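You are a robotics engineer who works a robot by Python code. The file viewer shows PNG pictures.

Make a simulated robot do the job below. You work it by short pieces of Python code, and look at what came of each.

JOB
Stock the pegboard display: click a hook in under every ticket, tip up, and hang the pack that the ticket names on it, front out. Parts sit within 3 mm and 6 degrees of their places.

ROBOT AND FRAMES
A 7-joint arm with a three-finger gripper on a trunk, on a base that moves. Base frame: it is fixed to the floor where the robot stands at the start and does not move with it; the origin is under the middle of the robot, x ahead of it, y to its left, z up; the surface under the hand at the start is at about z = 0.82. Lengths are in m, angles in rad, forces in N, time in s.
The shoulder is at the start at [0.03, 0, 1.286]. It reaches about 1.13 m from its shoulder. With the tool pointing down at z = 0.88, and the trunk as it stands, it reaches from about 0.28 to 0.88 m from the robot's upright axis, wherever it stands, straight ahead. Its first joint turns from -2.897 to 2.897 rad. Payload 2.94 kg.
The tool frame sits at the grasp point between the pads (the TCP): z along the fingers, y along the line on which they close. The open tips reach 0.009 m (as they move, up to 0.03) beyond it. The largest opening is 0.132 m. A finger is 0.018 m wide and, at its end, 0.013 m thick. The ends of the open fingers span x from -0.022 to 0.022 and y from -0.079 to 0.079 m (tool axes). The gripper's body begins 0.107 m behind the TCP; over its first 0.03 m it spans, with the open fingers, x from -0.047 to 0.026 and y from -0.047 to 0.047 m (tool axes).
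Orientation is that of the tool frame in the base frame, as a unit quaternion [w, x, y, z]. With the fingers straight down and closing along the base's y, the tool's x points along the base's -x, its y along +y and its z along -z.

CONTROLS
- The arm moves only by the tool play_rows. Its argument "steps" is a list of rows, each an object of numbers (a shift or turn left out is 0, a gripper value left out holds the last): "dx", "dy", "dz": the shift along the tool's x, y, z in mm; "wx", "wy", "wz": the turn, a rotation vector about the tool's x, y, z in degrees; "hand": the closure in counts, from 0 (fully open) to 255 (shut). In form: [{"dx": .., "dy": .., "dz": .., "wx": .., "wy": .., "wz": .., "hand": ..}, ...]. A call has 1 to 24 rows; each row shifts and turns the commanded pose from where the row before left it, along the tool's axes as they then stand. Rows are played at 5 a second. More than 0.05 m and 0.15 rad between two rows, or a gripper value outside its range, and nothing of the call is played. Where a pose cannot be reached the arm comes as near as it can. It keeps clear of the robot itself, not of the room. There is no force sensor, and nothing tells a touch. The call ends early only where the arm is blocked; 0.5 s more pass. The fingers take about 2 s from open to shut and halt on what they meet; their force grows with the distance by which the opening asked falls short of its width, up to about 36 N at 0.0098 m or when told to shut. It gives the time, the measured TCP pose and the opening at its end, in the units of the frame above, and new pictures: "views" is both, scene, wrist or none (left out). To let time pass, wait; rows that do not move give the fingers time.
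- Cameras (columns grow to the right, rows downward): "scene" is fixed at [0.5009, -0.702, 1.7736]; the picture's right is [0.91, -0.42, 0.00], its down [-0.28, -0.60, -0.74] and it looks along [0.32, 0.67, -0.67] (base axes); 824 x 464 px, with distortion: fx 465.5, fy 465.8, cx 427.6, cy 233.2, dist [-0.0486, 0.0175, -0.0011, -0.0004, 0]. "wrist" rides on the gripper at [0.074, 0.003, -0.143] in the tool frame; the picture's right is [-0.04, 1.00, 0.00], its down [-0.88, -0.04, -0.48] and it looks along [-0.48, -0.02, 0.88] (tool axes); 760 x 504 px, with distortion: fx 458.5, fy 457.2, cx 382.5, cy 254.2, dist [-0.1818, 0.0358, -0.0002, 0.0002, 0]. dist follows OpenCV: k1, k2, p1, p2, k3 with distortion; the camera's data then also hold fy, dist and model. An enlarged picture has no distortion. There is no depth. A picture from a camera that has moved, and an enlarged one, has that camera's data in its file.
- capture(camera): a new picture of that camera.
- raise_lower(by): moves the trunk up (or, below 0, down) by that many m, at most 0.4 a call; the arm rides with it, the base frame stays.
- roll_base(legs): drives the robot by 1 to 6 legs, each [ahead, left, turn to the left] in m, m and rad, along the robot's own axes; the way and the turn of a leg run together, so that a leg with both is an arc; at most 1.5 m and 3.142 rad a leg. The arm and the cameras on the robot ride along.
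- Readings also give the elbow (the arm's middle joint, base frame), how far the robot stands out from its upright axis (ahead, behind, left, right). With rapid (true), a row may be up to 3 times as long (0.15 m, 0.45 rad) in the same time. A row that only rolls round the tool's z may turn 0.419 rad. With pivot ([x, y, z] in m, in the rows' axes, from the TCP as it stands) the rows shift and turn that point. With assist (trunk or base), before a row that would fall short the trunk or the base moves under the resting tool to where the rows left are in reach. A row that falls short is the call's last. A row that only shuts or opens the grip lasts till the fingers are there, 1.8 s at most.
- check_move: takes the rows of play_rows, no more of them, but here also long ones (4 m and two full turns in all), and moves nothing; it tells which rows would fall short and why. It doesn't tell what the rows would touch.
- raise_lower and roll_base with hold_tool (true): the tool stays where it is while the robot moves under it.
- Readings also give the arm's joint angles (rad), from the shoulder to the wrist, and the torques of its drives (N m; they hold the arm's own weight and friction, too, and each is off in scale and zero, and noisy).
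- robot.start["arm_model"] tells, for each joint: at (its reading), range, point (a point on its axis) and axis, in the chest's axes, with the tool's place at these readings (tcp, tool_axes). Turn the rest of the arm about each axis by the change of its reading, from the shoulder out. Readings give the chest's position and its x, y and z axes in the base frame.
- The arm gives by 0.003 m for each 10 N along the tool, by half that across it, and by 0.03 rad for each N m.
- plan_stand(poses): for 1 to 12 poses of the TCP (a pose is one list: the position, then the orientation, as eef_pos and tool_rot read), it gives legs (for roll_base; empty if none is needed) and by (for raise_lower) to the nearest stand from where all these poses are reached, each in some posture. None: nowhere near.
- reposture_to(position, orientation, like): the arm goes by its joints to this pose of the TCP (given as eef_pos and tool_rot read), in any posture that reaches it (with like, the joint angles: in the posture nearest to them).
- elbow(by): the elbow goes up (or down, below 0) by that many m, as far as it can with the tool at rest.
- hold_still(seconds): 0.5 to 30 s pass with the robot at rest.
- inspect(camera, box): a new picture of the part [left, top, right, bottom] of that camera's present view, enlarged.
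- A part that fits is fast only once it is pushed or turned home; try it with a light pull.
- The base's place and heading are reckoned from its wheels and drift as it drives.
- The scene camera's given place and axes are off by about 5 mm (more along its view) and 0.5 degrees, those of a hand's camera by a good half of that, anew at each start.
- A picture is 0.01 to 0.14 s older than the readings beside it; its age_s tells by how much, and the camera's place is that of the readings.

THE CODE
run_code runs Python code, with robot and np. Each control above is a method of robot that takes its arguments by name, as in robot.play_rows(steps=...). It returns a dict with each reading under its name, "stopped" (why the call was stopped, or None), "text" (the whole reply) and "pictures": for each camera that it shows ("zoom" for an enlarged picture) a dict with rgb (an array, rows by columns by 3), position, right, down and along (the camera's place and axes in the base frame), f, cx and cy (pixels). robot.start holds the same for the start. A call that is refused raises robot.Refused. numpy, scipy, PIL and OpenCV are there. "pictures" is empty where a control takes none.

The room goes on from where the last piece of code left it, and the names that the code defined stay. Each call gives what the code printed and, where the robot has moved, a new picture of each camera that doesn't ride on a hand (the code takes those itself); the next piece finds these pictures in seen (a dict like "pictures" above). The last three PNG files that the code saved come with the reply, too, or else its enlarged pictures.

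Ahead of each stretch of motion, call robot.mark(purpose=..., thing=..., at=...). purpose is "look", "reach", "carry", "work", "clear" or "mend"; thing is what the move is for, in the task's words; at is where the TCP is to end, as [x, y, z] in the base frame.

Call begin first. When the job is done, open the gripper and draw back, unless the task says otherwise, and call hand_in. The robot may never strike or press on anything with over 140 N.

Request:
begin()

```text
The code runs in /workdir/runs/start0.
time: 0.0
eef_pos: [0.4885, 0.1019, 1.3545]
tool_rot: [0.0, 0.0, 1.0, -0.001]
grip_width: 0.132
joint angles: [-0.215, -0.049, 0.19, 1.775, 0.0, 1.223, 0.215]
joint torques: [-0.71, -14.27, -13.63, -13.33, 0.05, 0.31, 0.08]
elbow: [0.0897, 0.014, 1.7275]
trunk travel left (down, up): [-0.35, 0.19]
robot x, y, heading: [-0.0017, -0.0014, 0.0]
stands out: [0.54, 0.27, 0.276, 0.27]
chest position: [0.0035, 0.002, 1.2855]
chest axes: [[1.0, 0.0, -0.0032], [0.0, 1.0, -0.0015], [0.0032, 0.0015, 1.0]]
at 0 s; pictures: scene
```

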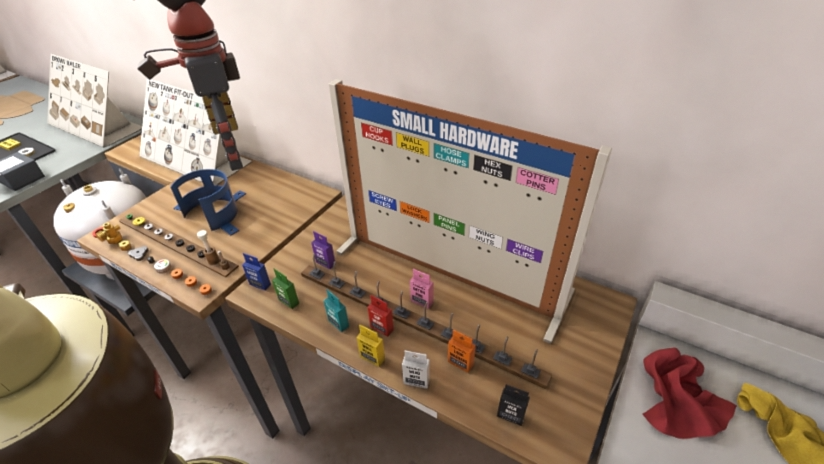

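```python
import json
s=robot.start
for k,v in s.items():
    if k!='pictures': print(k, v)
for k,p in s['pictures'].items():
    print(k,{a:(b if a!='rgb' else b.shape) for a,b in p.items()})
r1=robot.inspect(camera='scene', box=[320,70,620,340])
r2=robot.inspect(camera='scene', box=[230,220,430,380])
r3=robot.inspect(camera='scene', box=[390,260,590,440])
print(r1['text'])
```

```text
stopped None
text time: 0.0
eef_pos: [0.4885, 0.1019, 1.3545]
tool_rot: [0.0, 0.0, 1.0, -0.001]
grip_width: 0.132
joint angles: [-0.215, -0.049, 0.19, 1.775, 0.0, 1.223, 0.215]
joint torques: [-0.71, -14.27, -13.63, -13.33, 0.05, 0.31, 0.08]
elbow: [0.0897, 0.014, 1.7275]
trunk travel left (down, up): [-0.35, 0.19]
robot x, y, heading: [-0.0017, -0.0014, 0.0]
stands out: [0.54, 0.27, 0.276, 0.27]
chest position: [0.0035, 0.002, 1.2855]
chest axes: [[1.0, 0.0, -0.0032], [0.0, 1.0, -0.0015], [0.0032, 0.0015, 1.0]]
time 0.0
eef_pos [0.4885, 0.1019, 1.3545]
tool_rot [0.0, 0.0, 1.0, -0.001]
grip_width 0.132
joint angles [-0.215, -0.049, 0.19, 1.775, 0.0, 1.223, 0.215]
joint torques [-0.71, -14.27, -13.63, -13.33, 0.05, 0.31, 0.08]
elbow [0.0897, 0.014, 1.7275]
trunk travel left (down, up) [-0.35, 0.19]
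robot x, y, heading [-0.0017, -0.0014, 0.0]
stands out [0.54, 0.27, 0.276, 0.27]
chest position [0.0035, 0.002, 1.2855]
chest axes [[1.0, 0.0, -0.0032], [0.0, 1.0, -0.0015], [0.0032, 0.0015, 1.0]]
arm_model {'at': [-0.2145, -0.04939, 0.19059, 1.77413, 0.0, 1.224, 0.21433], 'range': [[-2.86234, 2.86234], [-1.46608, 2.05949], [-0.45379, 1.65806], [0.03491, 2.56563], [-2.86234, 2.86234], [-2.00713, 2.00713], [-3.00197, 3.00197]], 'point': [[0.0265, -0.0017, -0.1768], [0.0259, -0.002, 0.0012], [0.0144, -0.0047, 0.2244], [0.0846, 0.0104, 0.4402], [0.2198, 0.0399, 0.4352], [0.4783, 0.0963, 0.3413], [0.4787, 0.0964, 0.2713]], 'axis': [[0.0032, 0.0015, -1.0], [-0.2128, 0.9771, 0.0008], [-0.2128, 0.9771, 0.0008], [-0.2128, 0.9771, 0.0008], [0.9208, 0.2008, -0.3344], [-0.2128, 0.9771, 0.0008], [0.0055, 0.0021, -1.0]], 'slides': [False, False, False, False, False, False, False], 'tcp': [0.4798, 0.0968, 0.0733], 'tool_axes': [[-1.0, 0.0, -0.0055], [0.0, 1.0, 0.0021], [0.0055, 0.0021, -1.0]]}
scene {'position': array([ 0.5009, -0.702 ,  1.7736]), 'right': array([ 0.9054, -0.4245,  0.    ]), 'down': array([-0.2834, -0.6045, -0.7445]), 'along': array([ 0.316 ,  0.6741, -0.6676]), 'f': 465.5, 'cx': 427.6, 'cy': 233.2, 'fy': 465.8, 'dist': array([-0.0486,  0.0175, -0.0011, -0.0004,  0.    ]), 'model': 'radial', 'age_s': 0.045, 'rgb': (464, 824, 3)}
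wrist {'position': array([0.4134, 0.1042, 1.4964]), 'right': array([ 4.250e-02,  9.991e-01, -6.000e-04]), 'down': array([ 0.8791, -0.0371,  0.4752]), 'along': array([ 0.4747, -0.0206, -0.8799]), 'f': 458.5, 'cx': 382.5, 'cy': 254.2, 'fy': 457.2, 'dist': array([-0.1818,  0.0358, -0.0002,  0.0002,  0.    ]), 'model': 'radial', 'age_s': 0.021, 'rgb': (504, 760, 3)}
1.68 times; it has an f, cx and cy of its own
at 0 s; pictures: 002_zoom.png, 003_zoom.png, 004_zoom.png
```

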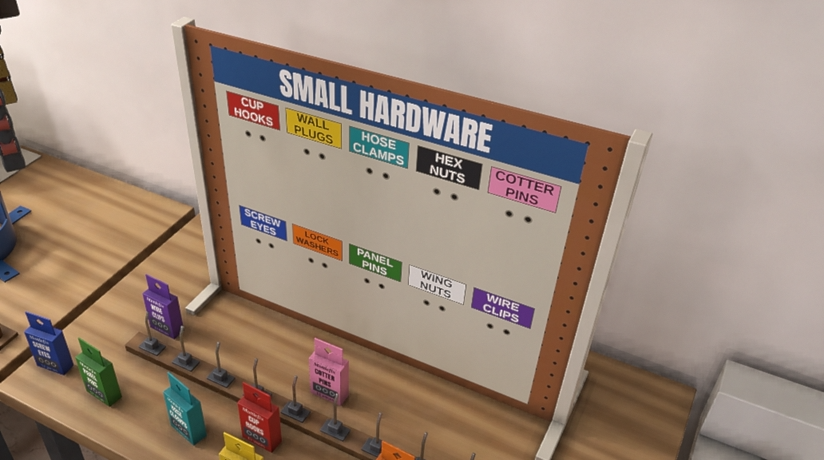

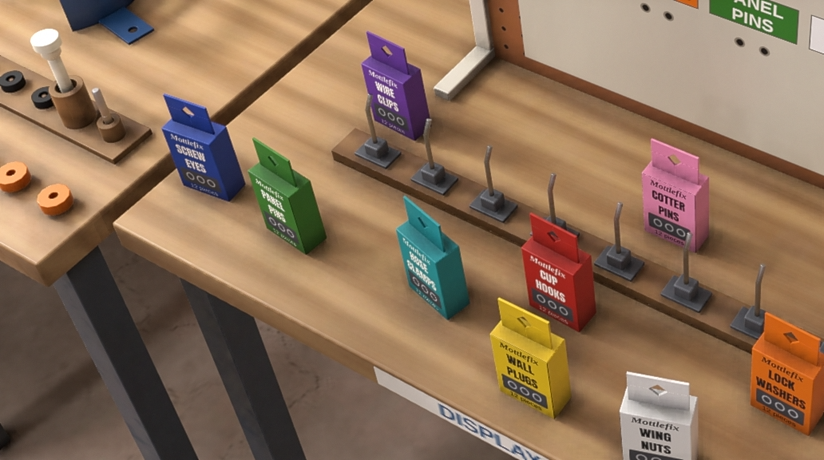

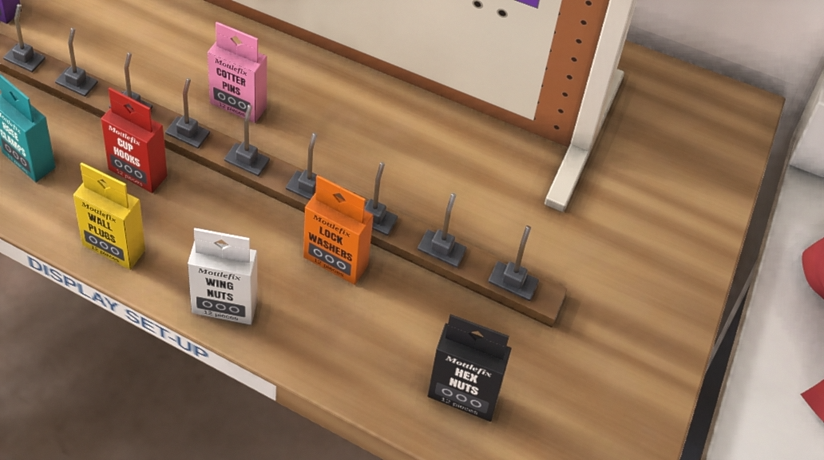

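```python
import cv2
from PIL import Image
from scipy.spatial.transform import Rotation as Rot
def save(p,name,scale=1):
    im=Image.fromarray(p['rgb'] if isinstance(p,dict) else p)
    if scale!=1: im=im.resize((int(im.width*scale),int(im.height*scale)),Image.LANCZOS)
    im.save(name)
def Kd(p):
    K=np.array([[p['f'],0,p['cx']],[0,p.get('fy',p['f']),p['cy']],[0,0,1.]])
    d=np.array(p['dist'],float) if p.get('dist') is not None else np.zeros(5)
    return K,d
def Rcam(p):
    M=np.array([p['right'],p['down'],p['along']],float).T
    u,s_,vt=np.linalg.svd(M); return u@vt
def ray(p,uv):
    K,d=Kd(p)
    n=cv2.undistortPointsIter(np.array([[uv]],float),K,d,None,None,(3,100,1e-10))[0,0]
    v=Rcam(p)@np.array([n[0],n[1],1.]); return np.array(p['position'],float),v/np.linalg.norm(v)
def onz(p,uv,z):
    o,v=ray(p,uv); return o+v*(z-o[2])/v[2]
def onplane(p,uv,p0,n):
    o,v=ray(p,uv); return o+v*((np.array(p0)-o)@n)/(v@n)
def proj(p,X):
    K,d=Kd(p); X=np.atleast_2d(np.array(X,float))
    c=(X-np.array(p['position']))@Rcam(p)
    uv,_=cv2.projectPoints(c,np.zeros(3),np.zeros(3),K,d); return uv[:,0]
def tri(obs):
    A=np.zeros((3,3));b=np.zeros(3)
    for p,uv in obs:
        o,v=ray(p,uv);M=np.eye(3)-np.outer(v,v);A+=M;b+=M@o
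    X=np.linalg.solve(A,b)
    return X,[float(np.linalg.norm(proj(p,X)[0]-uv)) for p,uv in obs]
S0=s['pictures']['scene'];W0=s['pictures']['wrist']
np.set_printoptions(precision=4,suppress=True)
for n,uv in dict(tFL=(227,297),tBL=(342,196),tBR=(636,298),footL=(339,254),footR=(548,343),rackL=(301,275),rackR=(545,390),blue=(260,289),black=(511,422),pink=(422,308),purple=(325,267)).items():
    print(n,onz(S0,uv,0.82))
save(W0,'w0.png',1.5)
print({k:v for k,v in r1['pictures']['zoom'].items() if k!='rgb'})
```

```text
tFL [0.3561 0.2569 0.82  ]
tBL [0.7705 0.5535 0.82  ]
tBR [ 1.3476 -0.2122  0.82  ]
footL [0.6787 0.2883 0.82  ]
footR [ 1.0481 -0.2276  0.82  ]
rackL [0.5571 0.2525 0.82  ]
rackR [ 0.9672 -0.3286  0.82  ]
blue [0.4426 0.2483 0.82  ]
black [ 0.8576 -0.3592  0.82  ]
pink [0.8152 0.0028 0.82  ]
purple [0.6268 0.2543 0.82  ]
{'position': array([ 0.5009, -0.702 ,  1.7736]), 'right': array([ 0.9054, -0.4245,  0.    ]), 'down': array([-0.2834, -0.6045, -0.7445]), 'along': array([ 0.316 ,  0.6741, -0.6676]), 'f': 784.1, 'cx': 339.0, 'cy': 277.8, 'age_s': 0.045}
at 0 s; pictures: w0.png
```

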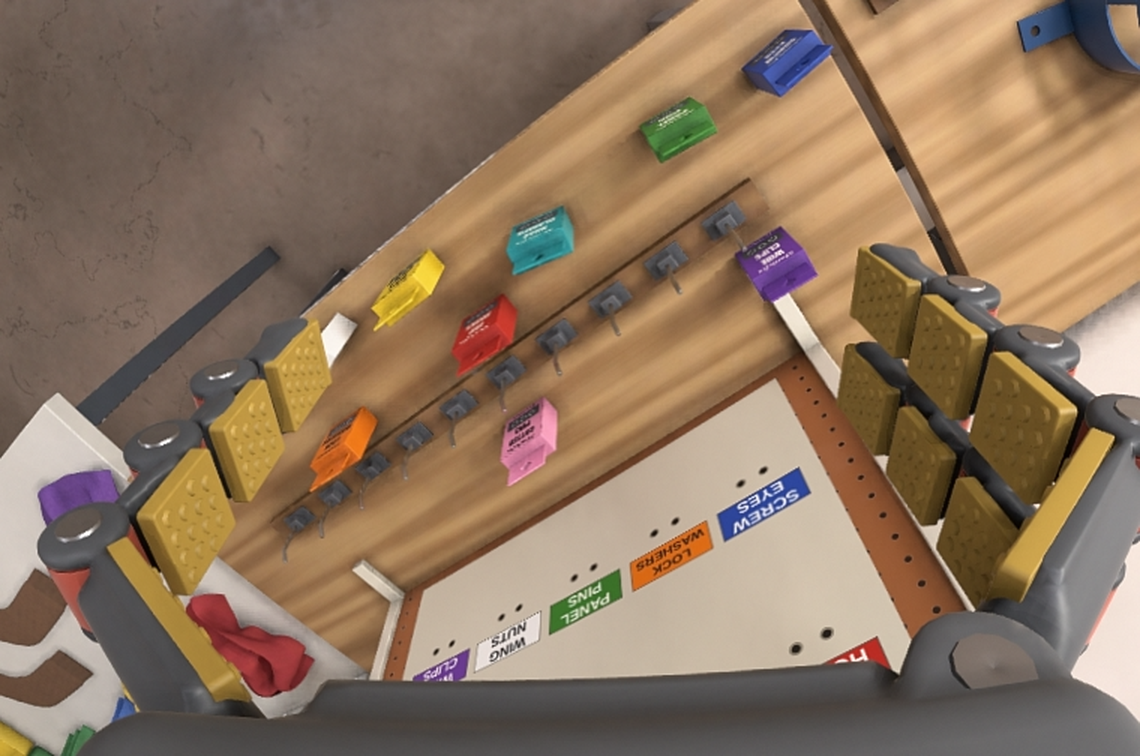

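```python
Z={}
def zoom(cam,box,name=None):
    r=robot.inspect(camera=cam,box=[int(round(b)) for b in box]); p=r['pictures']['zoom']
    if name: Z[name]=p; save(p,name+'.png')
    return p
zoom('scene',[490,325,560,385],'h1')
zoom('wrist',[390,115,517,225],'h2')
zoom('wrist',[180,250,320,380],'h3')
```

```text
at 0 s; pictures: h1.png, h2.png, h3.png
```

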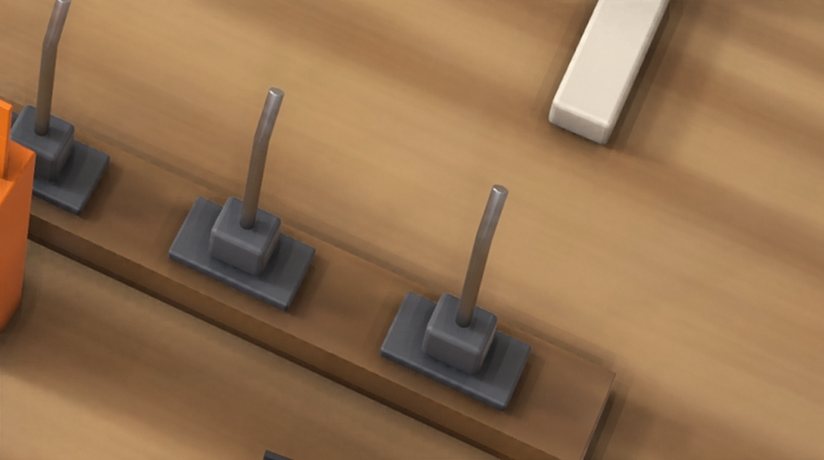

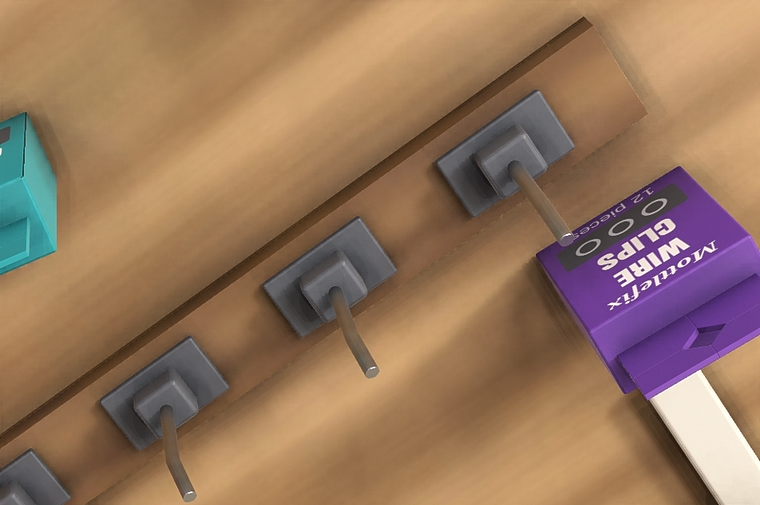

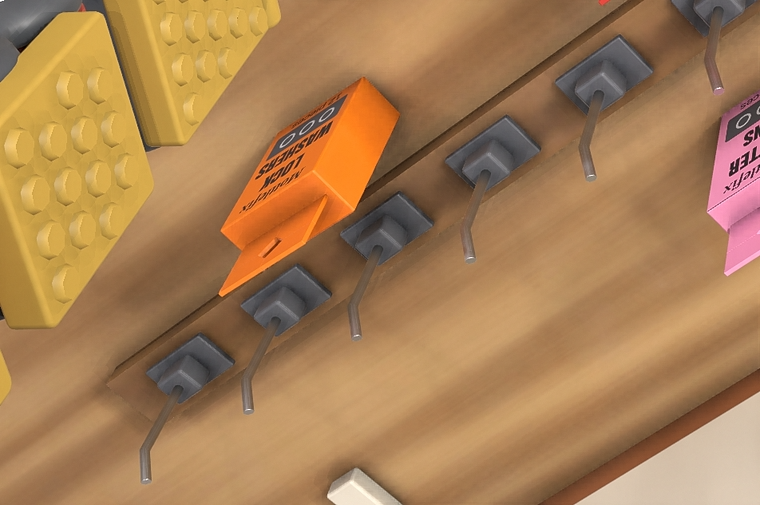

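```python
zoom('scene',[355,110,495,189],'b1')
zoom('scene',[355,180,495,259],'b2')
zoom('scene',[120,0,280,180],'g1')
```

```text
at 0 s; pictures: b1.png, b2.png, g1.png
```

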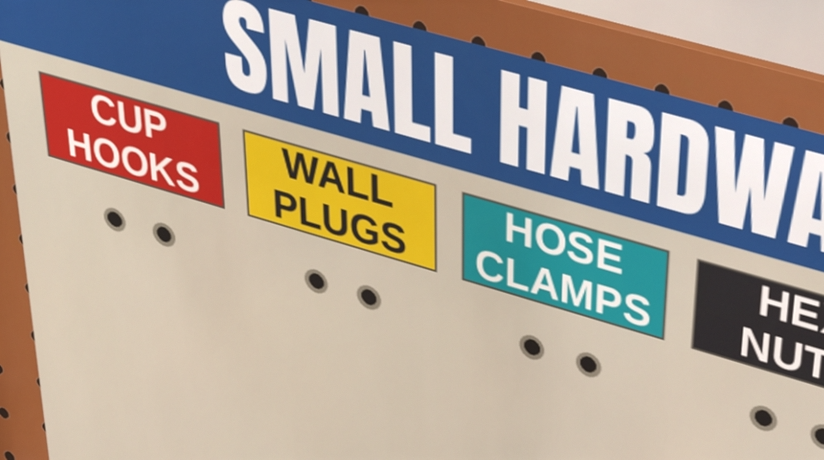

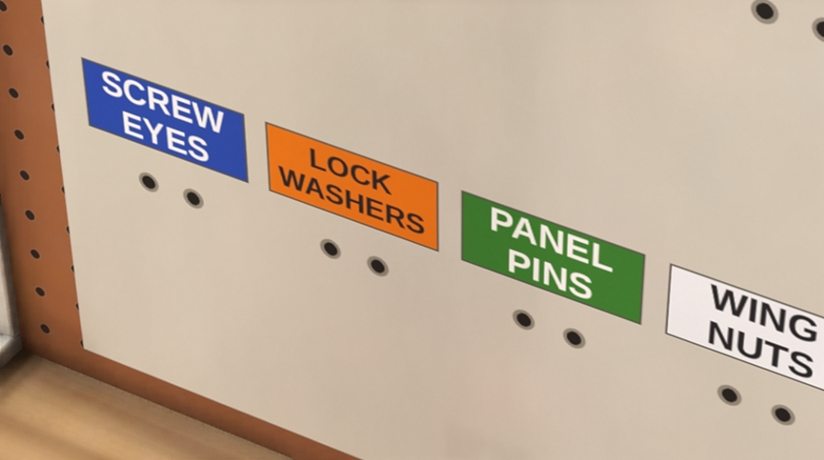

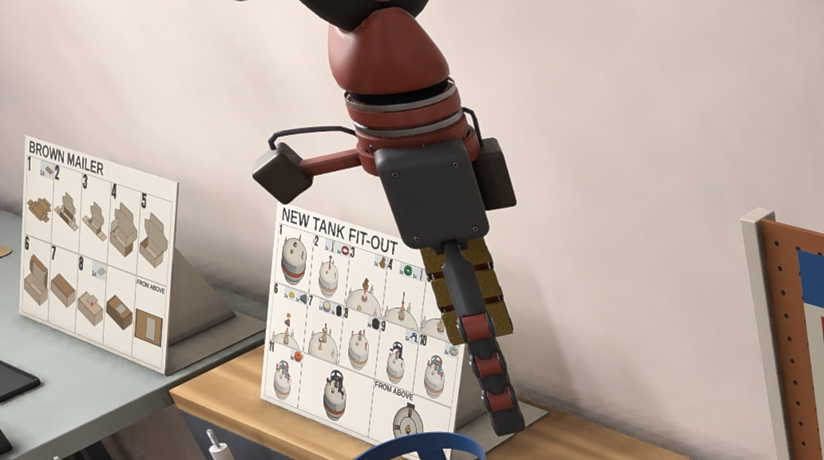

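```python
zoom('wrist',[420,280,560,373],'wb1')
zoom('scene',[395,340,440,395],'p1')
zoom('scene',[300,340,450,425],'lab')
```

```text
at 0 s; pictures: wb1.png, p1.png, lab.png
```

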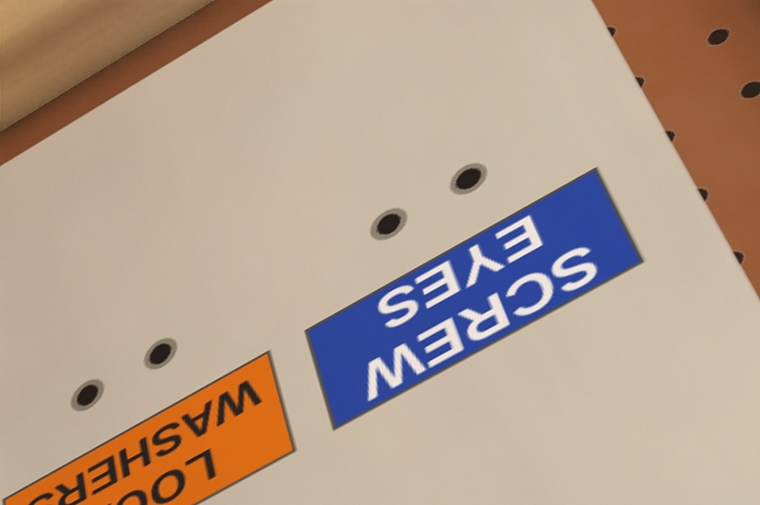

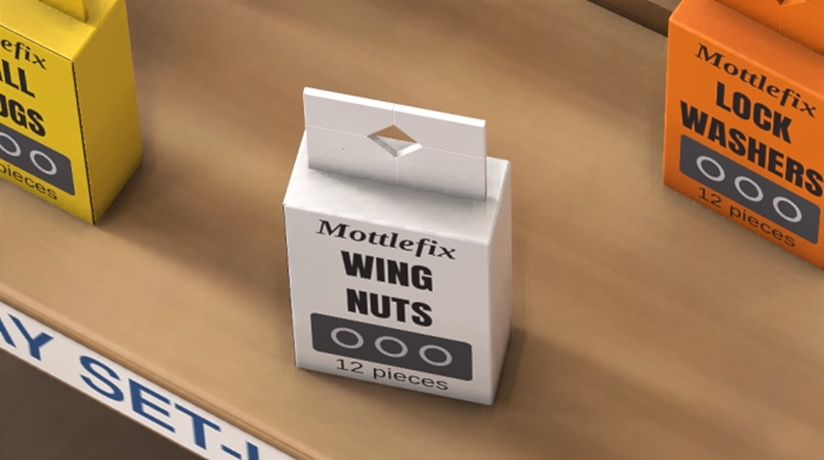

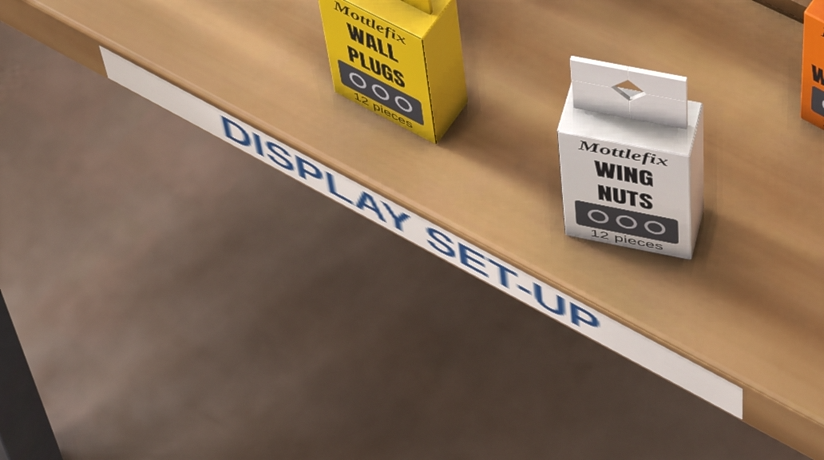

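```python
from scipy import ndimage as ndi
from scipy.optimize import least_squares
def zoom_at(cam,uv,w=127):
    W,H=(760,504) if cam=='wrist' else (824,464)
    h=w*H/W
    l=min(max(uv[0]-w/2,0),W-w);t=min(max(uv[1]-h/2,0),H-h)
    return robot.inspect(camera=cam,box=[int(l),int(t),int(l+w),int(t+h)])['pictures']['zoom']
def pdir(p,o_v):
    o,v=o_v; return proj(p,o+v)[0]
def darkblob(p,uv,rad=30,thr=None):
    g=p['rgb'].astype(float).mean(2)
    u,v=int(round(uv[0])),int(round(uv[1]))
    x0,y0=max(u-rad,0),max(v-rad,0)
    sub=ndi.gaussian_filter(g[y0:v+rad+1,x0:u+rad+1],0.7)
    if sub.size<20: return None
    lo=np.percentile(sub,1);bg=np.median(sub)
    t=lo+0.3*(bg-lo) if thr is None else thr
    lab,n=ndi.label(sub<t)
    best=None
    for i in range(1,n+1):
        m=lab==i
        if m.sum()<8: continue
        if m[0].any() or m[-1].any() or m[:,0].any() or m[:,-1].any(): continue
        cy,cx=ndi.center_of_mass(m)
        d=np.hypot(cx+x0-uv[0],cy+y0-uv[1])
        if best is None or d<best[0]: best=(d,np.array([cx+x0,cy+y0]),m.sum())
    return None if best is None else best[1]
sc_h={ # approx in scene
(0,0,0):(374,148),(0,0,1):(382.5,150.5),(0,1,0):(408.5,158),(0,1,1):(417.5,161),(0,2,0):(445.5,169),(0,2,1):(455,172),(0,3,0):(484.5,181),(0,3,1):(495,184.5),(0,4,0):(527,194.5),(0,4,1):(538,197.5),
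(1,0,0):(380,211),(1,0,1):(388,214),(1,1,0):(411,222.5),(1,1,1):(419,225),(1,2,0):(444,234),(1,2,1):(452.5,237.5),(1,3,0):(479,247),(1,3,1):(488,250.5),(1,4,0):(516.5,261),(1,4,1):(526,264.5)}
wr_h={(1,0,0):(509,313),(1,0,1):(494,322.5),(1,1,0):(450,347),(1,1,1):(436,355.5),(1,2,0):(395.5,378),(1,2,1):(383,385.5),(1,3,0):(346,405),(1,3,1):(335,411.5),(1,4,0):(301,429),(1,4,1):(291,434.5),(0,0,0):(551,422),(0,0,1):(531,432.5)}
obsS={};obsW={}
for k,uv in sc_h.items():
    z=zoom_at('scene',uv,137); q=darkblob(z,pdir(z,ray(S0,uv)),25); obsS[k]=(z,q)
for k,uv in wr_h.items():
    z=zoom_at('wrist',uv,127); q=darkblob(z,pdir(z,ray(W0,uv)),28); obsW[k]=(z,q)
for k in wr_h:
    print(k,tri([obsS[k],obsW[k]]))
save(S0,'s0.png')
```

```text
(1, 0, 0) (array([0.8114, 0.2722, 0.9514]), [7.734182393577126, 14.462120913167045])
(1, 0, 1) (array([0.8258, 0.2506, 0.9521]), [7.646170748125523, 14.18745572417487])
(1, 1, 0) (array([0.8696, 0.1868, 0.9537]), [6.97802066176035, 12.349973373084714])
(1, 1, 1) (array([0.884 , 0.1656, 0.9542]), [7.013442566936289, 12.183288561068164])
(1, 2, 0) (array([0.9275, 0.1021, 0.9559]), [6.496986534493174, 10.600152371308639])
(1, 2, 1) (array([0.9418, 0.081 , 0.9563]), [6.205183611831371, 10.184947542711189])
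(1, 3, 0) (array([0.9853, 0.018 , 0.9578]), [5.671428415762857, 8.41237951723561])
(1, 3, 1) (array([ 0.9998, -0.003 ,  0.958 ]), [5.382438546511196, 7.960897230897406])
(1, 4, 0) (array([ 1.0432, -0.0658,  0.9592]), [5.024879376756974, 6.664104144805231])
(1, 4, 1) (array([ 1.0576, -0.0869,  0.9597]), [4.6824873945825045, 6.182224685355008])
(0, 0, 0) (array([0.8097, 0.2715, 1.1594]), [10.900231109542379, 23.86618224152739])
(0, 0, 1) (array([0.8242, 0.2501, 1.1599]), [10.545064742724772, 23.109116928836436])
at 0 s; pictures: s0.png
```

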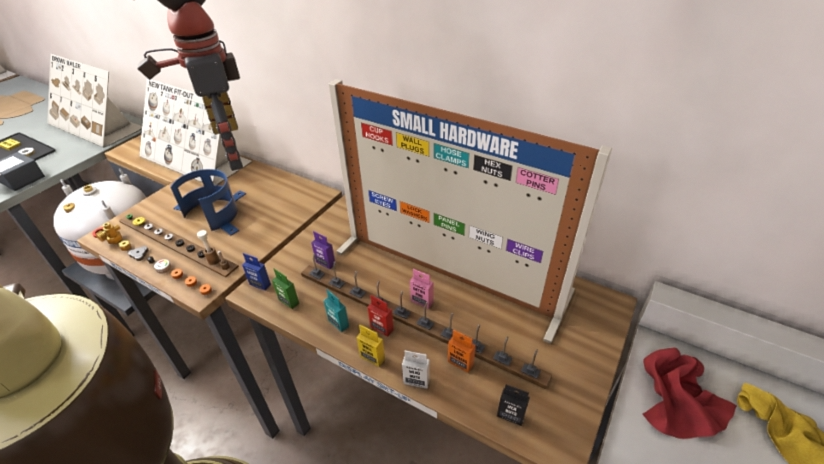

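```python
P=0.0254
def hole_b(k): # board frame: (n,l,z)
    r,c,h=k
    return np.array([0,-((c-2)*4*P+(h-0.5)*P),(1-r)*8*P])
def corr(p,d):
    q=dict(p); Rc=Rcam(p)@Rot.from_rotvec(d[3:]).as_matrix()
    q['position']=np.array(p['position'])+Rcam(p)@d[:3]; q['right'],q['down'],q['along']=Rc.T; return q
def Rz(a): return Rot.from_euler('z',a).as_matrix()
def res0(x):
    o=x[:3];R=Rz(x[3]);r=[]
    for k,(p,uv) in obsS.items(): r+=list((proj(corr(p,x[4:10]),o+R@hole_b(k))[0]-uv)/0.5)
    for k,(p,uv) in obsW.items(): r+=list((proj(corr(p,x[10:16]),o+R@hole_b(k))[0]-uv)/0.5)
    r+=list(x[4:7]/0.005)+list(x[7:10]/0.008)+list(x[10:13]/0.003)+list(x[13:16]/0.005)
    return np.array(r)
x0=np.r_[0.935,0.09,0.955,0.6,np.zeros(12)]
f0=least_squares(res0,x0,x_scale=0.01);print(f0.x,np.degrees(f0.x[3]));print(np.round(f0.fun*0.5,1))
B0=f0.x[:3].copy();RB0=Rz(f0.x[3]);dS=f0.x[4:10].copy();dW=f0.x[10:16].copy()
def toB0(p,d):
    q=corr(p,d); q['position']=RB0.T@(q['position']-B0)
    for a in('right','down','along'): q[a]=RB0.T@q[a]
    return q
print('robot in board frame',RB0.T@(-B0))
zoom('scene',[303,250,353,295],'hs0');zoom('wrist',[455,122,515,175],'hw0')
zoom('wrist',[485,145,550,205],'pw0')
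```

```text
[ 0.9301  0.0958  0.9658  0.6122 -0.0012  0.0005 -0.0016  0.0097 -0.0026
  0.0068  0.0003  0.0004  0.0005 -0.0006  0.0039 -0.0007] 35.07640370653395
[ 0.   0.1  0.   0.1 -0.2 -0.2 -0.1  0.1 -0.  -0.1  0.1  0.1 -0.  -0.
  0.3  0.   0.1  0.2 -0.1 -0.1  0.3  0.   0.3 -0.  -0.3 -0.  -0.2 -0.3
 -0.3 -0.1  0.  -0.1  0.   0.2 -0.1  0.1  0.1 -0.   0.1 -0.  -0.2  0.1
  0.2 -0.2  0.2 -0.1 -0.   0.1  0.2 -0.3  0.1  0.2 -0.   0.  -0.2  0.2
 -0.2 -0.   0.2 -0.1 -0.2  0.1  0.2 -0.1 -0.1  0.  -0.2  0.6 -0.2  0.4
  0.1  0.1  0.1 -0.1  0.4 -0.1]
robot in board frame [-0.8163  0.4561 -0.9658]
at 0 s; pictures: hs0.png, hw0.png, pw0.png
```

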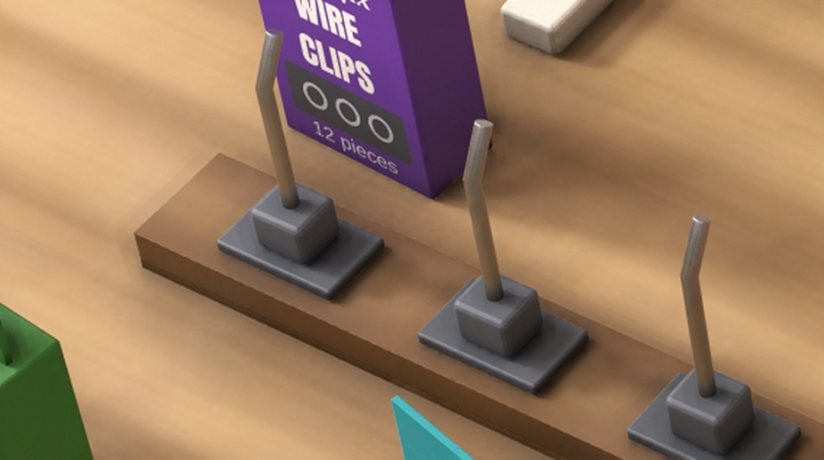

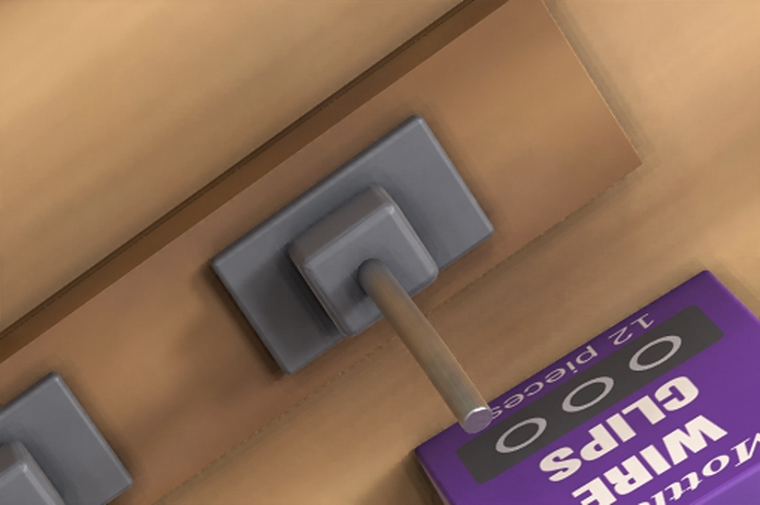

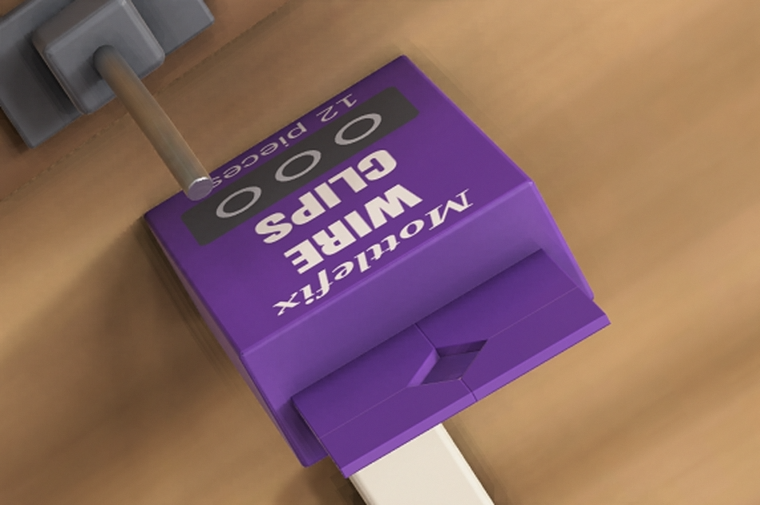

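```python
a=toB0(Z['hs0'],dS);b=toB0(Z['hw0'],dW)
pts=dict(pFL=((218,243),(418,116)),pFR=((331,293),(211,262)),pBR=((384,241),(288,374)),bFL=((252,212),(392,201)),bFR=((298,233),(302,265)),bBR=((334,199),(348,336)),rod=((290,203),(371,271)),tip=((273,34),(477,420)),rackBL=((220,153),(641,164)))
for k,(u,v) in pts.items(): print(k,tri([(a,u),(b,v)]))
c=toB0(Z['pw0'],dW)
print('purple BFR',tri([(a,(432,197)),(c,(144,216))]),'BFL',tri([(a,(289,124)),(c,(404,55))]))
zoom('scene',[305,226,345,272],'ps0')
```

```text
pFL (array([-0.1962,  0.3345, -0.1334]), [0.5496441567192772, 0.9283690545654971])
pFR (array([-0.1961,  0.2951, -0.1332]), [1.6944421705922361, 2.7767519985219002])
pBR (array([-0.1726,  0.2954, -0.1339]), [0.3134092286488586, 0.5118646668453749])
bFL (array([-0.1915,  0.3236, -0.12  ]), [0.8938500014326263, 1.5117550664962207])
bFR (array([-0.1918,  0.3068, -0.1192]), [0.2029936422502978, 0.33908476512119406])
bBR (array([-0.1772,  0.3065, -0.1192]), [0.8781388374354111, 1.4638795932440183])
rod (array([-0.1848,  0.3151, -0.118 ]), [0.1577740755791912, 0.2652167599453467])
tip (array([-0.1769,  0.3151, -0.0605]), [1.244009136122698, 2.1936722607629147])
rackBL (array([-0.1666,  0.3596, -0.1366]), [0.2760695084976977, 0.4717006811896151])
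purple BFR (array([-0.1426,  0.3054, -0.1486]), [0.45346584612174373, 0.6543964587236089]) BFL (array([-0.1391,  0.3607, -0.1497]), [0.459442957731367, 0.6888720352581417])
at 0 s; pictures: ps0.png
```

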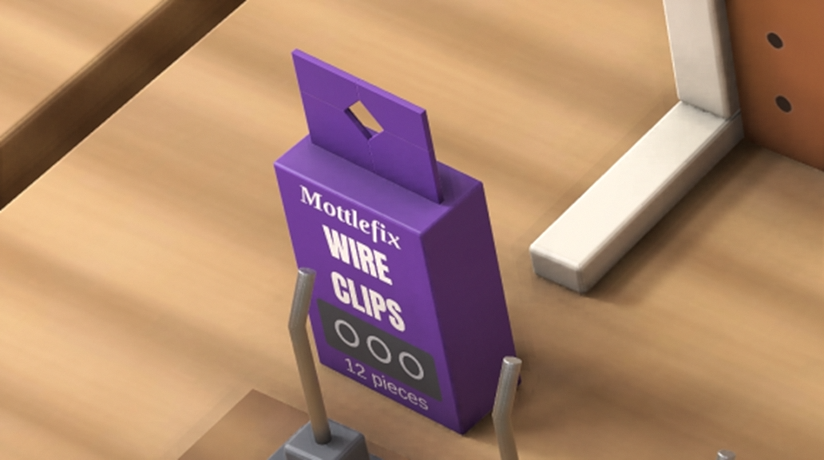

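```python
a=toB0(Z['ps0'],dS);c=toB0(Z['pw0'],dW)
pts=dict(TFL=((274,164),(533,182)),TFR=((420,234),(243,355)),TBR=((484,182),(307,467)),tabL=((292,52),(606,316)),tabR=((423,111),(342,472)),tabbR=((439,204),(290,399)),holeT=((358,99),(460,378)),holeL=((343,110),(487,339)),holeR=((384,131),(408,387)),holeB=((369,141),(436,347)),BFR=((461,434),(144,216)))
for k,(u,v) in pts.items(): print(k,tri([(a,u),(c,v)]))
a=toB0(Z['hs0'],dS)
print('bend',onplane(a,(265,90),[0,0.3151,0],np.array([0,1,0.])))
SB=toB0(S0,dS)
ZT=-0.149
for n,uv in dict(tFL=(227,297),tBL=(342,196),tBR=(636,298),tF=(440,413),footL=(339,254),footR=(548,343),rackR=(545,390)).items():
    print(n,onz(SB,uv,ZT))
zoom('scene',[235,225,372,340],'q1');zoom('scene',[335,260,472,375],'q2');zoom('scene',[395,320,555,430],'q3')
```

```text
TFL (array([-0.1386,  0.361 , -0.0718]), [0.8004135184982745, 1.3054853298612736])
TFR (array([-0.142 ,  0.306 , -0.0709]), [0.3604633916282664, 0.5649872528942699])
TBR (array([-0.1163,  0.3043, -0.0715]), [0.6644344177722694, 1.038689911873311])
tabL (array([-0.1274,  0.3564, -0.0366]), [0.3106445867956635, 0.5215064322298716])
tabR (array([-0.1296,  0.3085, -0.0362]), [0.6425436912788792, 1.0414588170867394])
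tabbR (array([-0.1304,  0.3084, -0.07  ]), [0.585207500505732, 0.9190402423457978])
holeT (array([-0.1295,  0.3325, -0.0422]), [0.1438264062206248, 0.23591043357745642])
holeL (array([-0.129 ,  0.3398, -0.0499]), [0.18036849450990938, 0.29527265293273913])
holeR (array([-0.1291,  0.3252, -0.0511]), [0.4477405974717002, 0.724293522221999])
holeB (array([-0.1286,  0.3328, -0.0588]), [0.28743512087851564, 0.46419140053562036])
BFR (array([-0.1425,  0.3055, -0.1491]), [0.9360679193119065, 1.3758997639689305])
bend [-0.1843  0.3151 -0.0753]
tFL [-0.3649  0.4853 -0.149 ]
tBL [ 0.1557  0.4911 -0.149 ]
tBR [ 0.1756 -0.4848 -0.149 ]
tF [-0.3702 -0.1783 -0.149 ]
footL [-0.0788  0.3221 -0.149 ]
footR [-0.0798 -0.3232 -0.149 ]
rackR [-0.2059 -0.3594 -0.149 ]
at 0 s; pictures: q1.png, q2.png, q3.png
```

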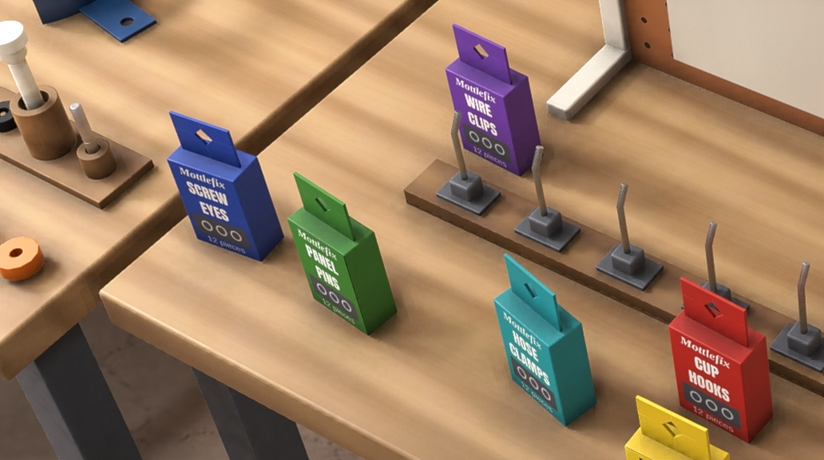

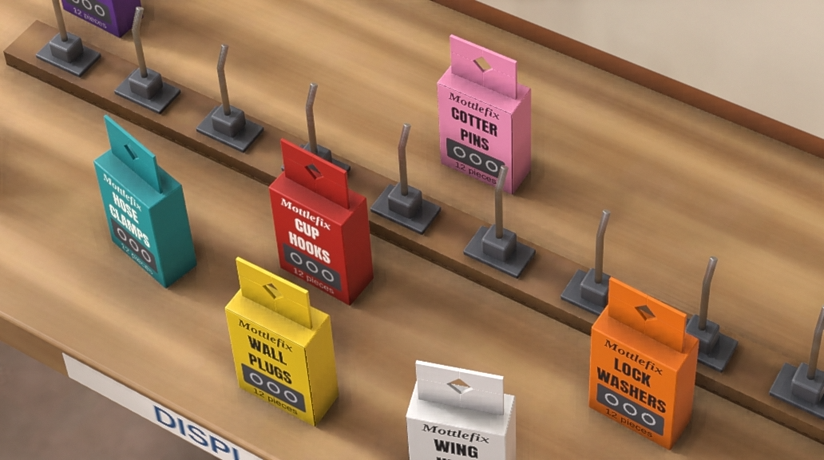

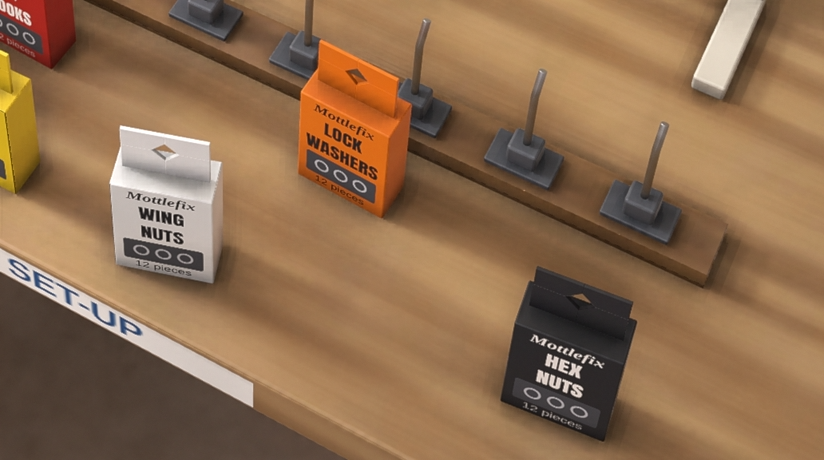

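```python
q1=toB0(Z['q1'],dS);q2=toB0(Z['q2'],dS);q3=toB0(Z['q3'],dS)
tabs=dict(blue=(q1,(170,112),(229,130)),green=(q1,(295,174),(345,206)),teal=(q1,(504,254),(555,295)),purple=(q1,(453,25),(506,55)),pink=(q2,(450,36),(516,62)),red=(q2,(281,139),(346,171)),yellow=(q2,(237,260),(307,292)),white=(q3,(120,127),(210,143)),orange=(q3,(320,41),(398,79)),black=(q3,(537,268),(632,303)))
PK={}
for k,(p,u,v) in tabs.items():
    L=onz(p,u,-0.036);R_=onz(p,v,-0.036);d=L-R_
    PK[k]=np.array([(L[0]+R_[0])/2+0.001,(L[1]+R_[1])/2,np.arctan2(-d[0],d[1])])
    print(k,PK[k][:2],round(np.degrees(PK[k][2]),1),round(np.linalg.norm(d),4))
for p,uv in [(q1,(465,175)),(q1,(546,210)),(q1,(627,248)),(q2,(405,189)),(q2,(499,232)),(q2,(598,275)),(q3,(527,141)),(q3,(646,194))]:
    print(onz(p,uv,-0.118))
AM=s['arm_model']
q0=np.array(AM['at']);AX=np.array(AM['axis']);AX/=np.linalg.norm(AX,axis=1)[:,None];PT=np.array(AM['point']);RNG=np.array(AM['range'])
T0=np.array(AM['tcp']);R0=np.array(AM['tool_axes']).T
def fk(q,all=False):
    R=np.eye(3);t=np.zeros(3);ps=[];axs=[]
    for i in range(7):
        ps.append(R@PT[i]+t);axs.append(R@AX[i])
        Ri=Rot.from_rotvec(AX[i]*(q[i]-q0[i])).as_matrix()
        t=t+R@(PT[i]-Ri@PT[i]);R=R@Ri
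    if all: return R@T0+t,R@R0,np.array(ps),np.array(axs)
    return R@T0+t,R@R0
print(fk(q0));print(fk(np.zeros(7),True))
```

```text
blue [-0.2841  0.4385] 8.1 0.0474
green [-0.2923  0.3247] -6.6 0.0478
teal [-0.2831  0.1642] -12.8 0.0487
purple [-0.1304  0.329 ] -7.2 0.0528
pink [-0.1161  0.0146] 0.9 0.0478
red [-0.2411  0.0588] -2.0 0.0479
yellow [-0.3261  0.0292] 1.5 0.047
white [-0.3271 -0.0941] 17.7 0.048
orange [-0.2353 -0.1607] -2.0 0.0476
black [-0.3007 -0.315 ] 6.2 0.0472
[-0.1822  0.3166 -0.118 ]
[-0.181   0.2461 -0.118 ]
[-0.1821  0.1767 -0.118 ]
[-0.1817  0.0363 -0.118 ]
[-0.1821 -0.0336 -0.118 ]
[-0.181  -0.1032 -0.118 ]
[-0.1837 -0.245  -0.118 ]
[-0.1833 -0.3156 -0.118 ]
(array([0.4798, 0.0968, 0.0733]), array([[-1.    ,  0.    ,  0.0055],
       [ 0.    ,  1.    ,  0.0021],
       [-0.0055,  0.0021, -1.    ]]))
(array([ 0.0221, -0.0037,  1.1292]), array([[ 1.    , -0.0001, -0.0033],
       [ 0.    ,  1.    , -0.0014],
       [ 0.0033,  0.0014,  1.    ]]), array([[ 0.0265, -0.0017, -0.1768],
       [ 0.0259, -0.002 ,  0.0012],
       [ 0.0252, -0.0023,  0.2247],
       [ 0.0659, -0.0027,  0.4485],
       [ 0.0239, -0.0028,  0.5804],
       [ 0.023 , -0.0032,  0.8612],
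       [ 0.0228, -0.0034,  0.9312]]), array([[ 0.0032,  0.0015, -1.    ],
       [ 0.0001,  1.    ,  0.0015],
       [ 0.0001,  1.    ,  0.0015],
       [ 0.0001,  1.    ,  0.0015],
       [-0.0033, -0.0015,  1.    ],
       [ 0.0001,  1.    ,  0.0015],
       [-0.0033, -0.0014,  1.    ]]))
at 0 s; pictures: none, as the robot has not moved
```

```python
def quat2R(q): return Rot.from_quat([q[1],q[2],q[3],q[0]]).as_matrix()
def R2quat(R):
    q=Rot.from_matrix(R).as_quat(); return [q[3],q[0],q[1],q[2]]
g=corr(Z['g1'],dS);Rt=quat2R(s['tool_rot']);pt=np.array(s['eef_pos'])
def t_on_y(p,uv,y):
    X=onplane(p,uv,pt+Rt[:,1]*y,Rt[:,1]);return Rt.T@(X-pt)
for n,uv,y in [('camL',(252,173),-0.015),('camB',(283,204),-0.015),('camR',(312,177),-0.015),('camT',(282,142),0.015),('cable',(270,133),0),('boxR',(516,200),-0.02),('boxTR',(500,140),0.02),('bodyBL',(407,246),-0.047),('bodyBR',(488,233),-0.047),('bodyTL',(375,152),-0.047),('bodyTR',(462,143),-0.047),('wristL',(346,100),0),('wristR',(458,90),0),('wL2',(329,55),0),('wR2',(448,65),0),('thumbtipL',(494,435),-0.079),('thumbtipR',(524,428),-0.079)]:
    print(n,t_on_y(g,uv,y))
zoom('scene',[190,70,260,175],'g2');zoom('wrist',[540,150,760,420],'g3');zoom('wrist',[10,200,250,480],'g4')
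```

```text
camL [ 0.0941 -0.015  -0.1602]
camB [ 0.0851 -0.015  -0.1399]
camR [ 0.0645 -0.015  -0.1527]
camT [ 0.0758  0.015  -0.1655]
cable [ 0.0785  0.     -0.1761]
boxR [-0.0441 -0.02   -0.1206]
boxTR [-0.0464  0.02   -0.1454]
bodyBL [ 0.0258 -0.047  -0.1146]
bodyBR [-0.0214 -0.047  -0.1136]
bodyTL [ 0.0251 -0.047  -0.1717]
bodyTR [-0.0222 -0.047  -0.1692]
wristL [ 0.0328 -0.     -0.1882]
wristR [-0.0297 -0.     -0.1849]
wL2 [ 0.0332  0.     -0.2135]
wR2 [-0.0283 -0.     -0.1997]
thumbtipL [ 0.0128 -0.079   0.0073]
thumbtipR [-0.0066 -0.079   0.0073]
at 0 s; pictures: g2.png, g3.png, g4.png
```

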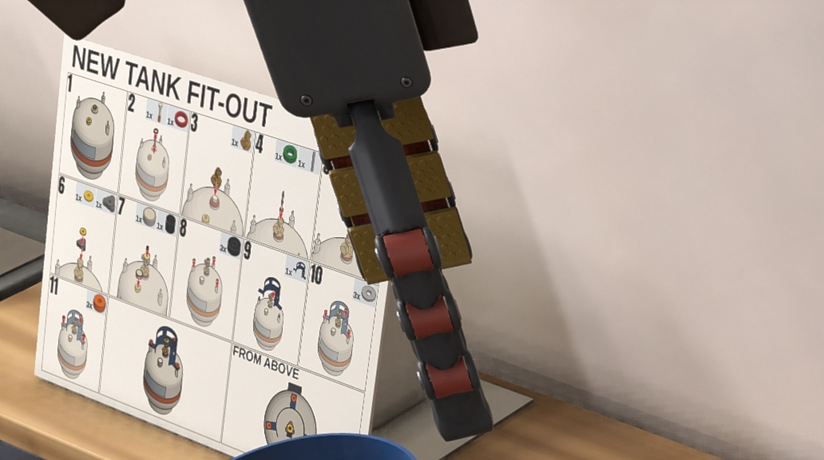

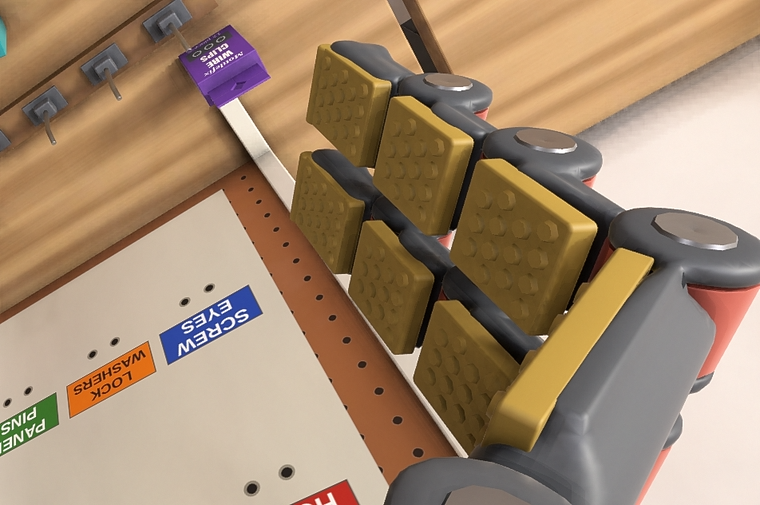

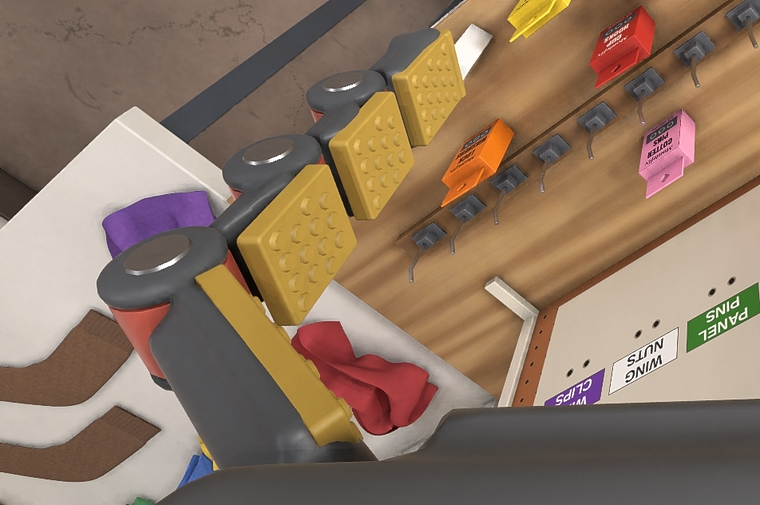

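```python
th=f0.x[3]
tgt=(B0+RB0@np.array([-0.80,0,0]))[:2]; cur=np.array(s['robot x, y, heading'][:2])
d=tgt-cur
tw=(th/2)/np.sin(th/2)*(Rz(-th/2)[:2,:2]@d)
print(tgt,tw,th)
end=Rz(th)@np.array([0.4902,0.1033,1.3545])+np.r_[tgt,0]
robot.mark(purpose='reach',thing='hooks in the rack',at=[float(v) for v in end])
r=robot.roll_base(legs=[[float(tw[0]),float(tw[1]),float(th)]])
print(r['text'])
c1=robot.capture(camera='wrist');W1=c1['pictures']['wrist'];save(W1,'w1.png',1.5)
print(c1['text'], c1.keys())
```

```text
[ 0.2754 -0.3639] [ 0.1574 -0.4359] 0.6121987344377603
time: 3.3
eef_pos: [0.6221, -0.0177, 1.3554]
tool_rot: [0.0, -0.291, 0.957, -0.001]
grip_width: 0.132
joint angles: [-0.213, -0.049, 0.19, 1.773, 0.0, 1.225, 0.215]
joint torques: [-1.2, -14.78, -13.53, -13.3, -0.08, 0.23, 0.17]
elbow: [0.339, -0.3109, 1.7227]
trunk travel left (down, up): [-0.35, 0.19]
robot x, y, heading: [0.2718, -0.3746, 0.59]
stands out: [0.541, 0.277, 0.275, 0.27]
chest position: [0.2764, -0.3688, 1.2848]
chest axes: [[0.8301, 0.5577, -0.0034], [-0.5577, 0.8301, -0.0011], [0.0022, 0.0028, 1.0]]
taken dict_keys(['stopped', 'text', 'taken', 'pictures'])
at 3 s; pictures: scene, w1.png
```

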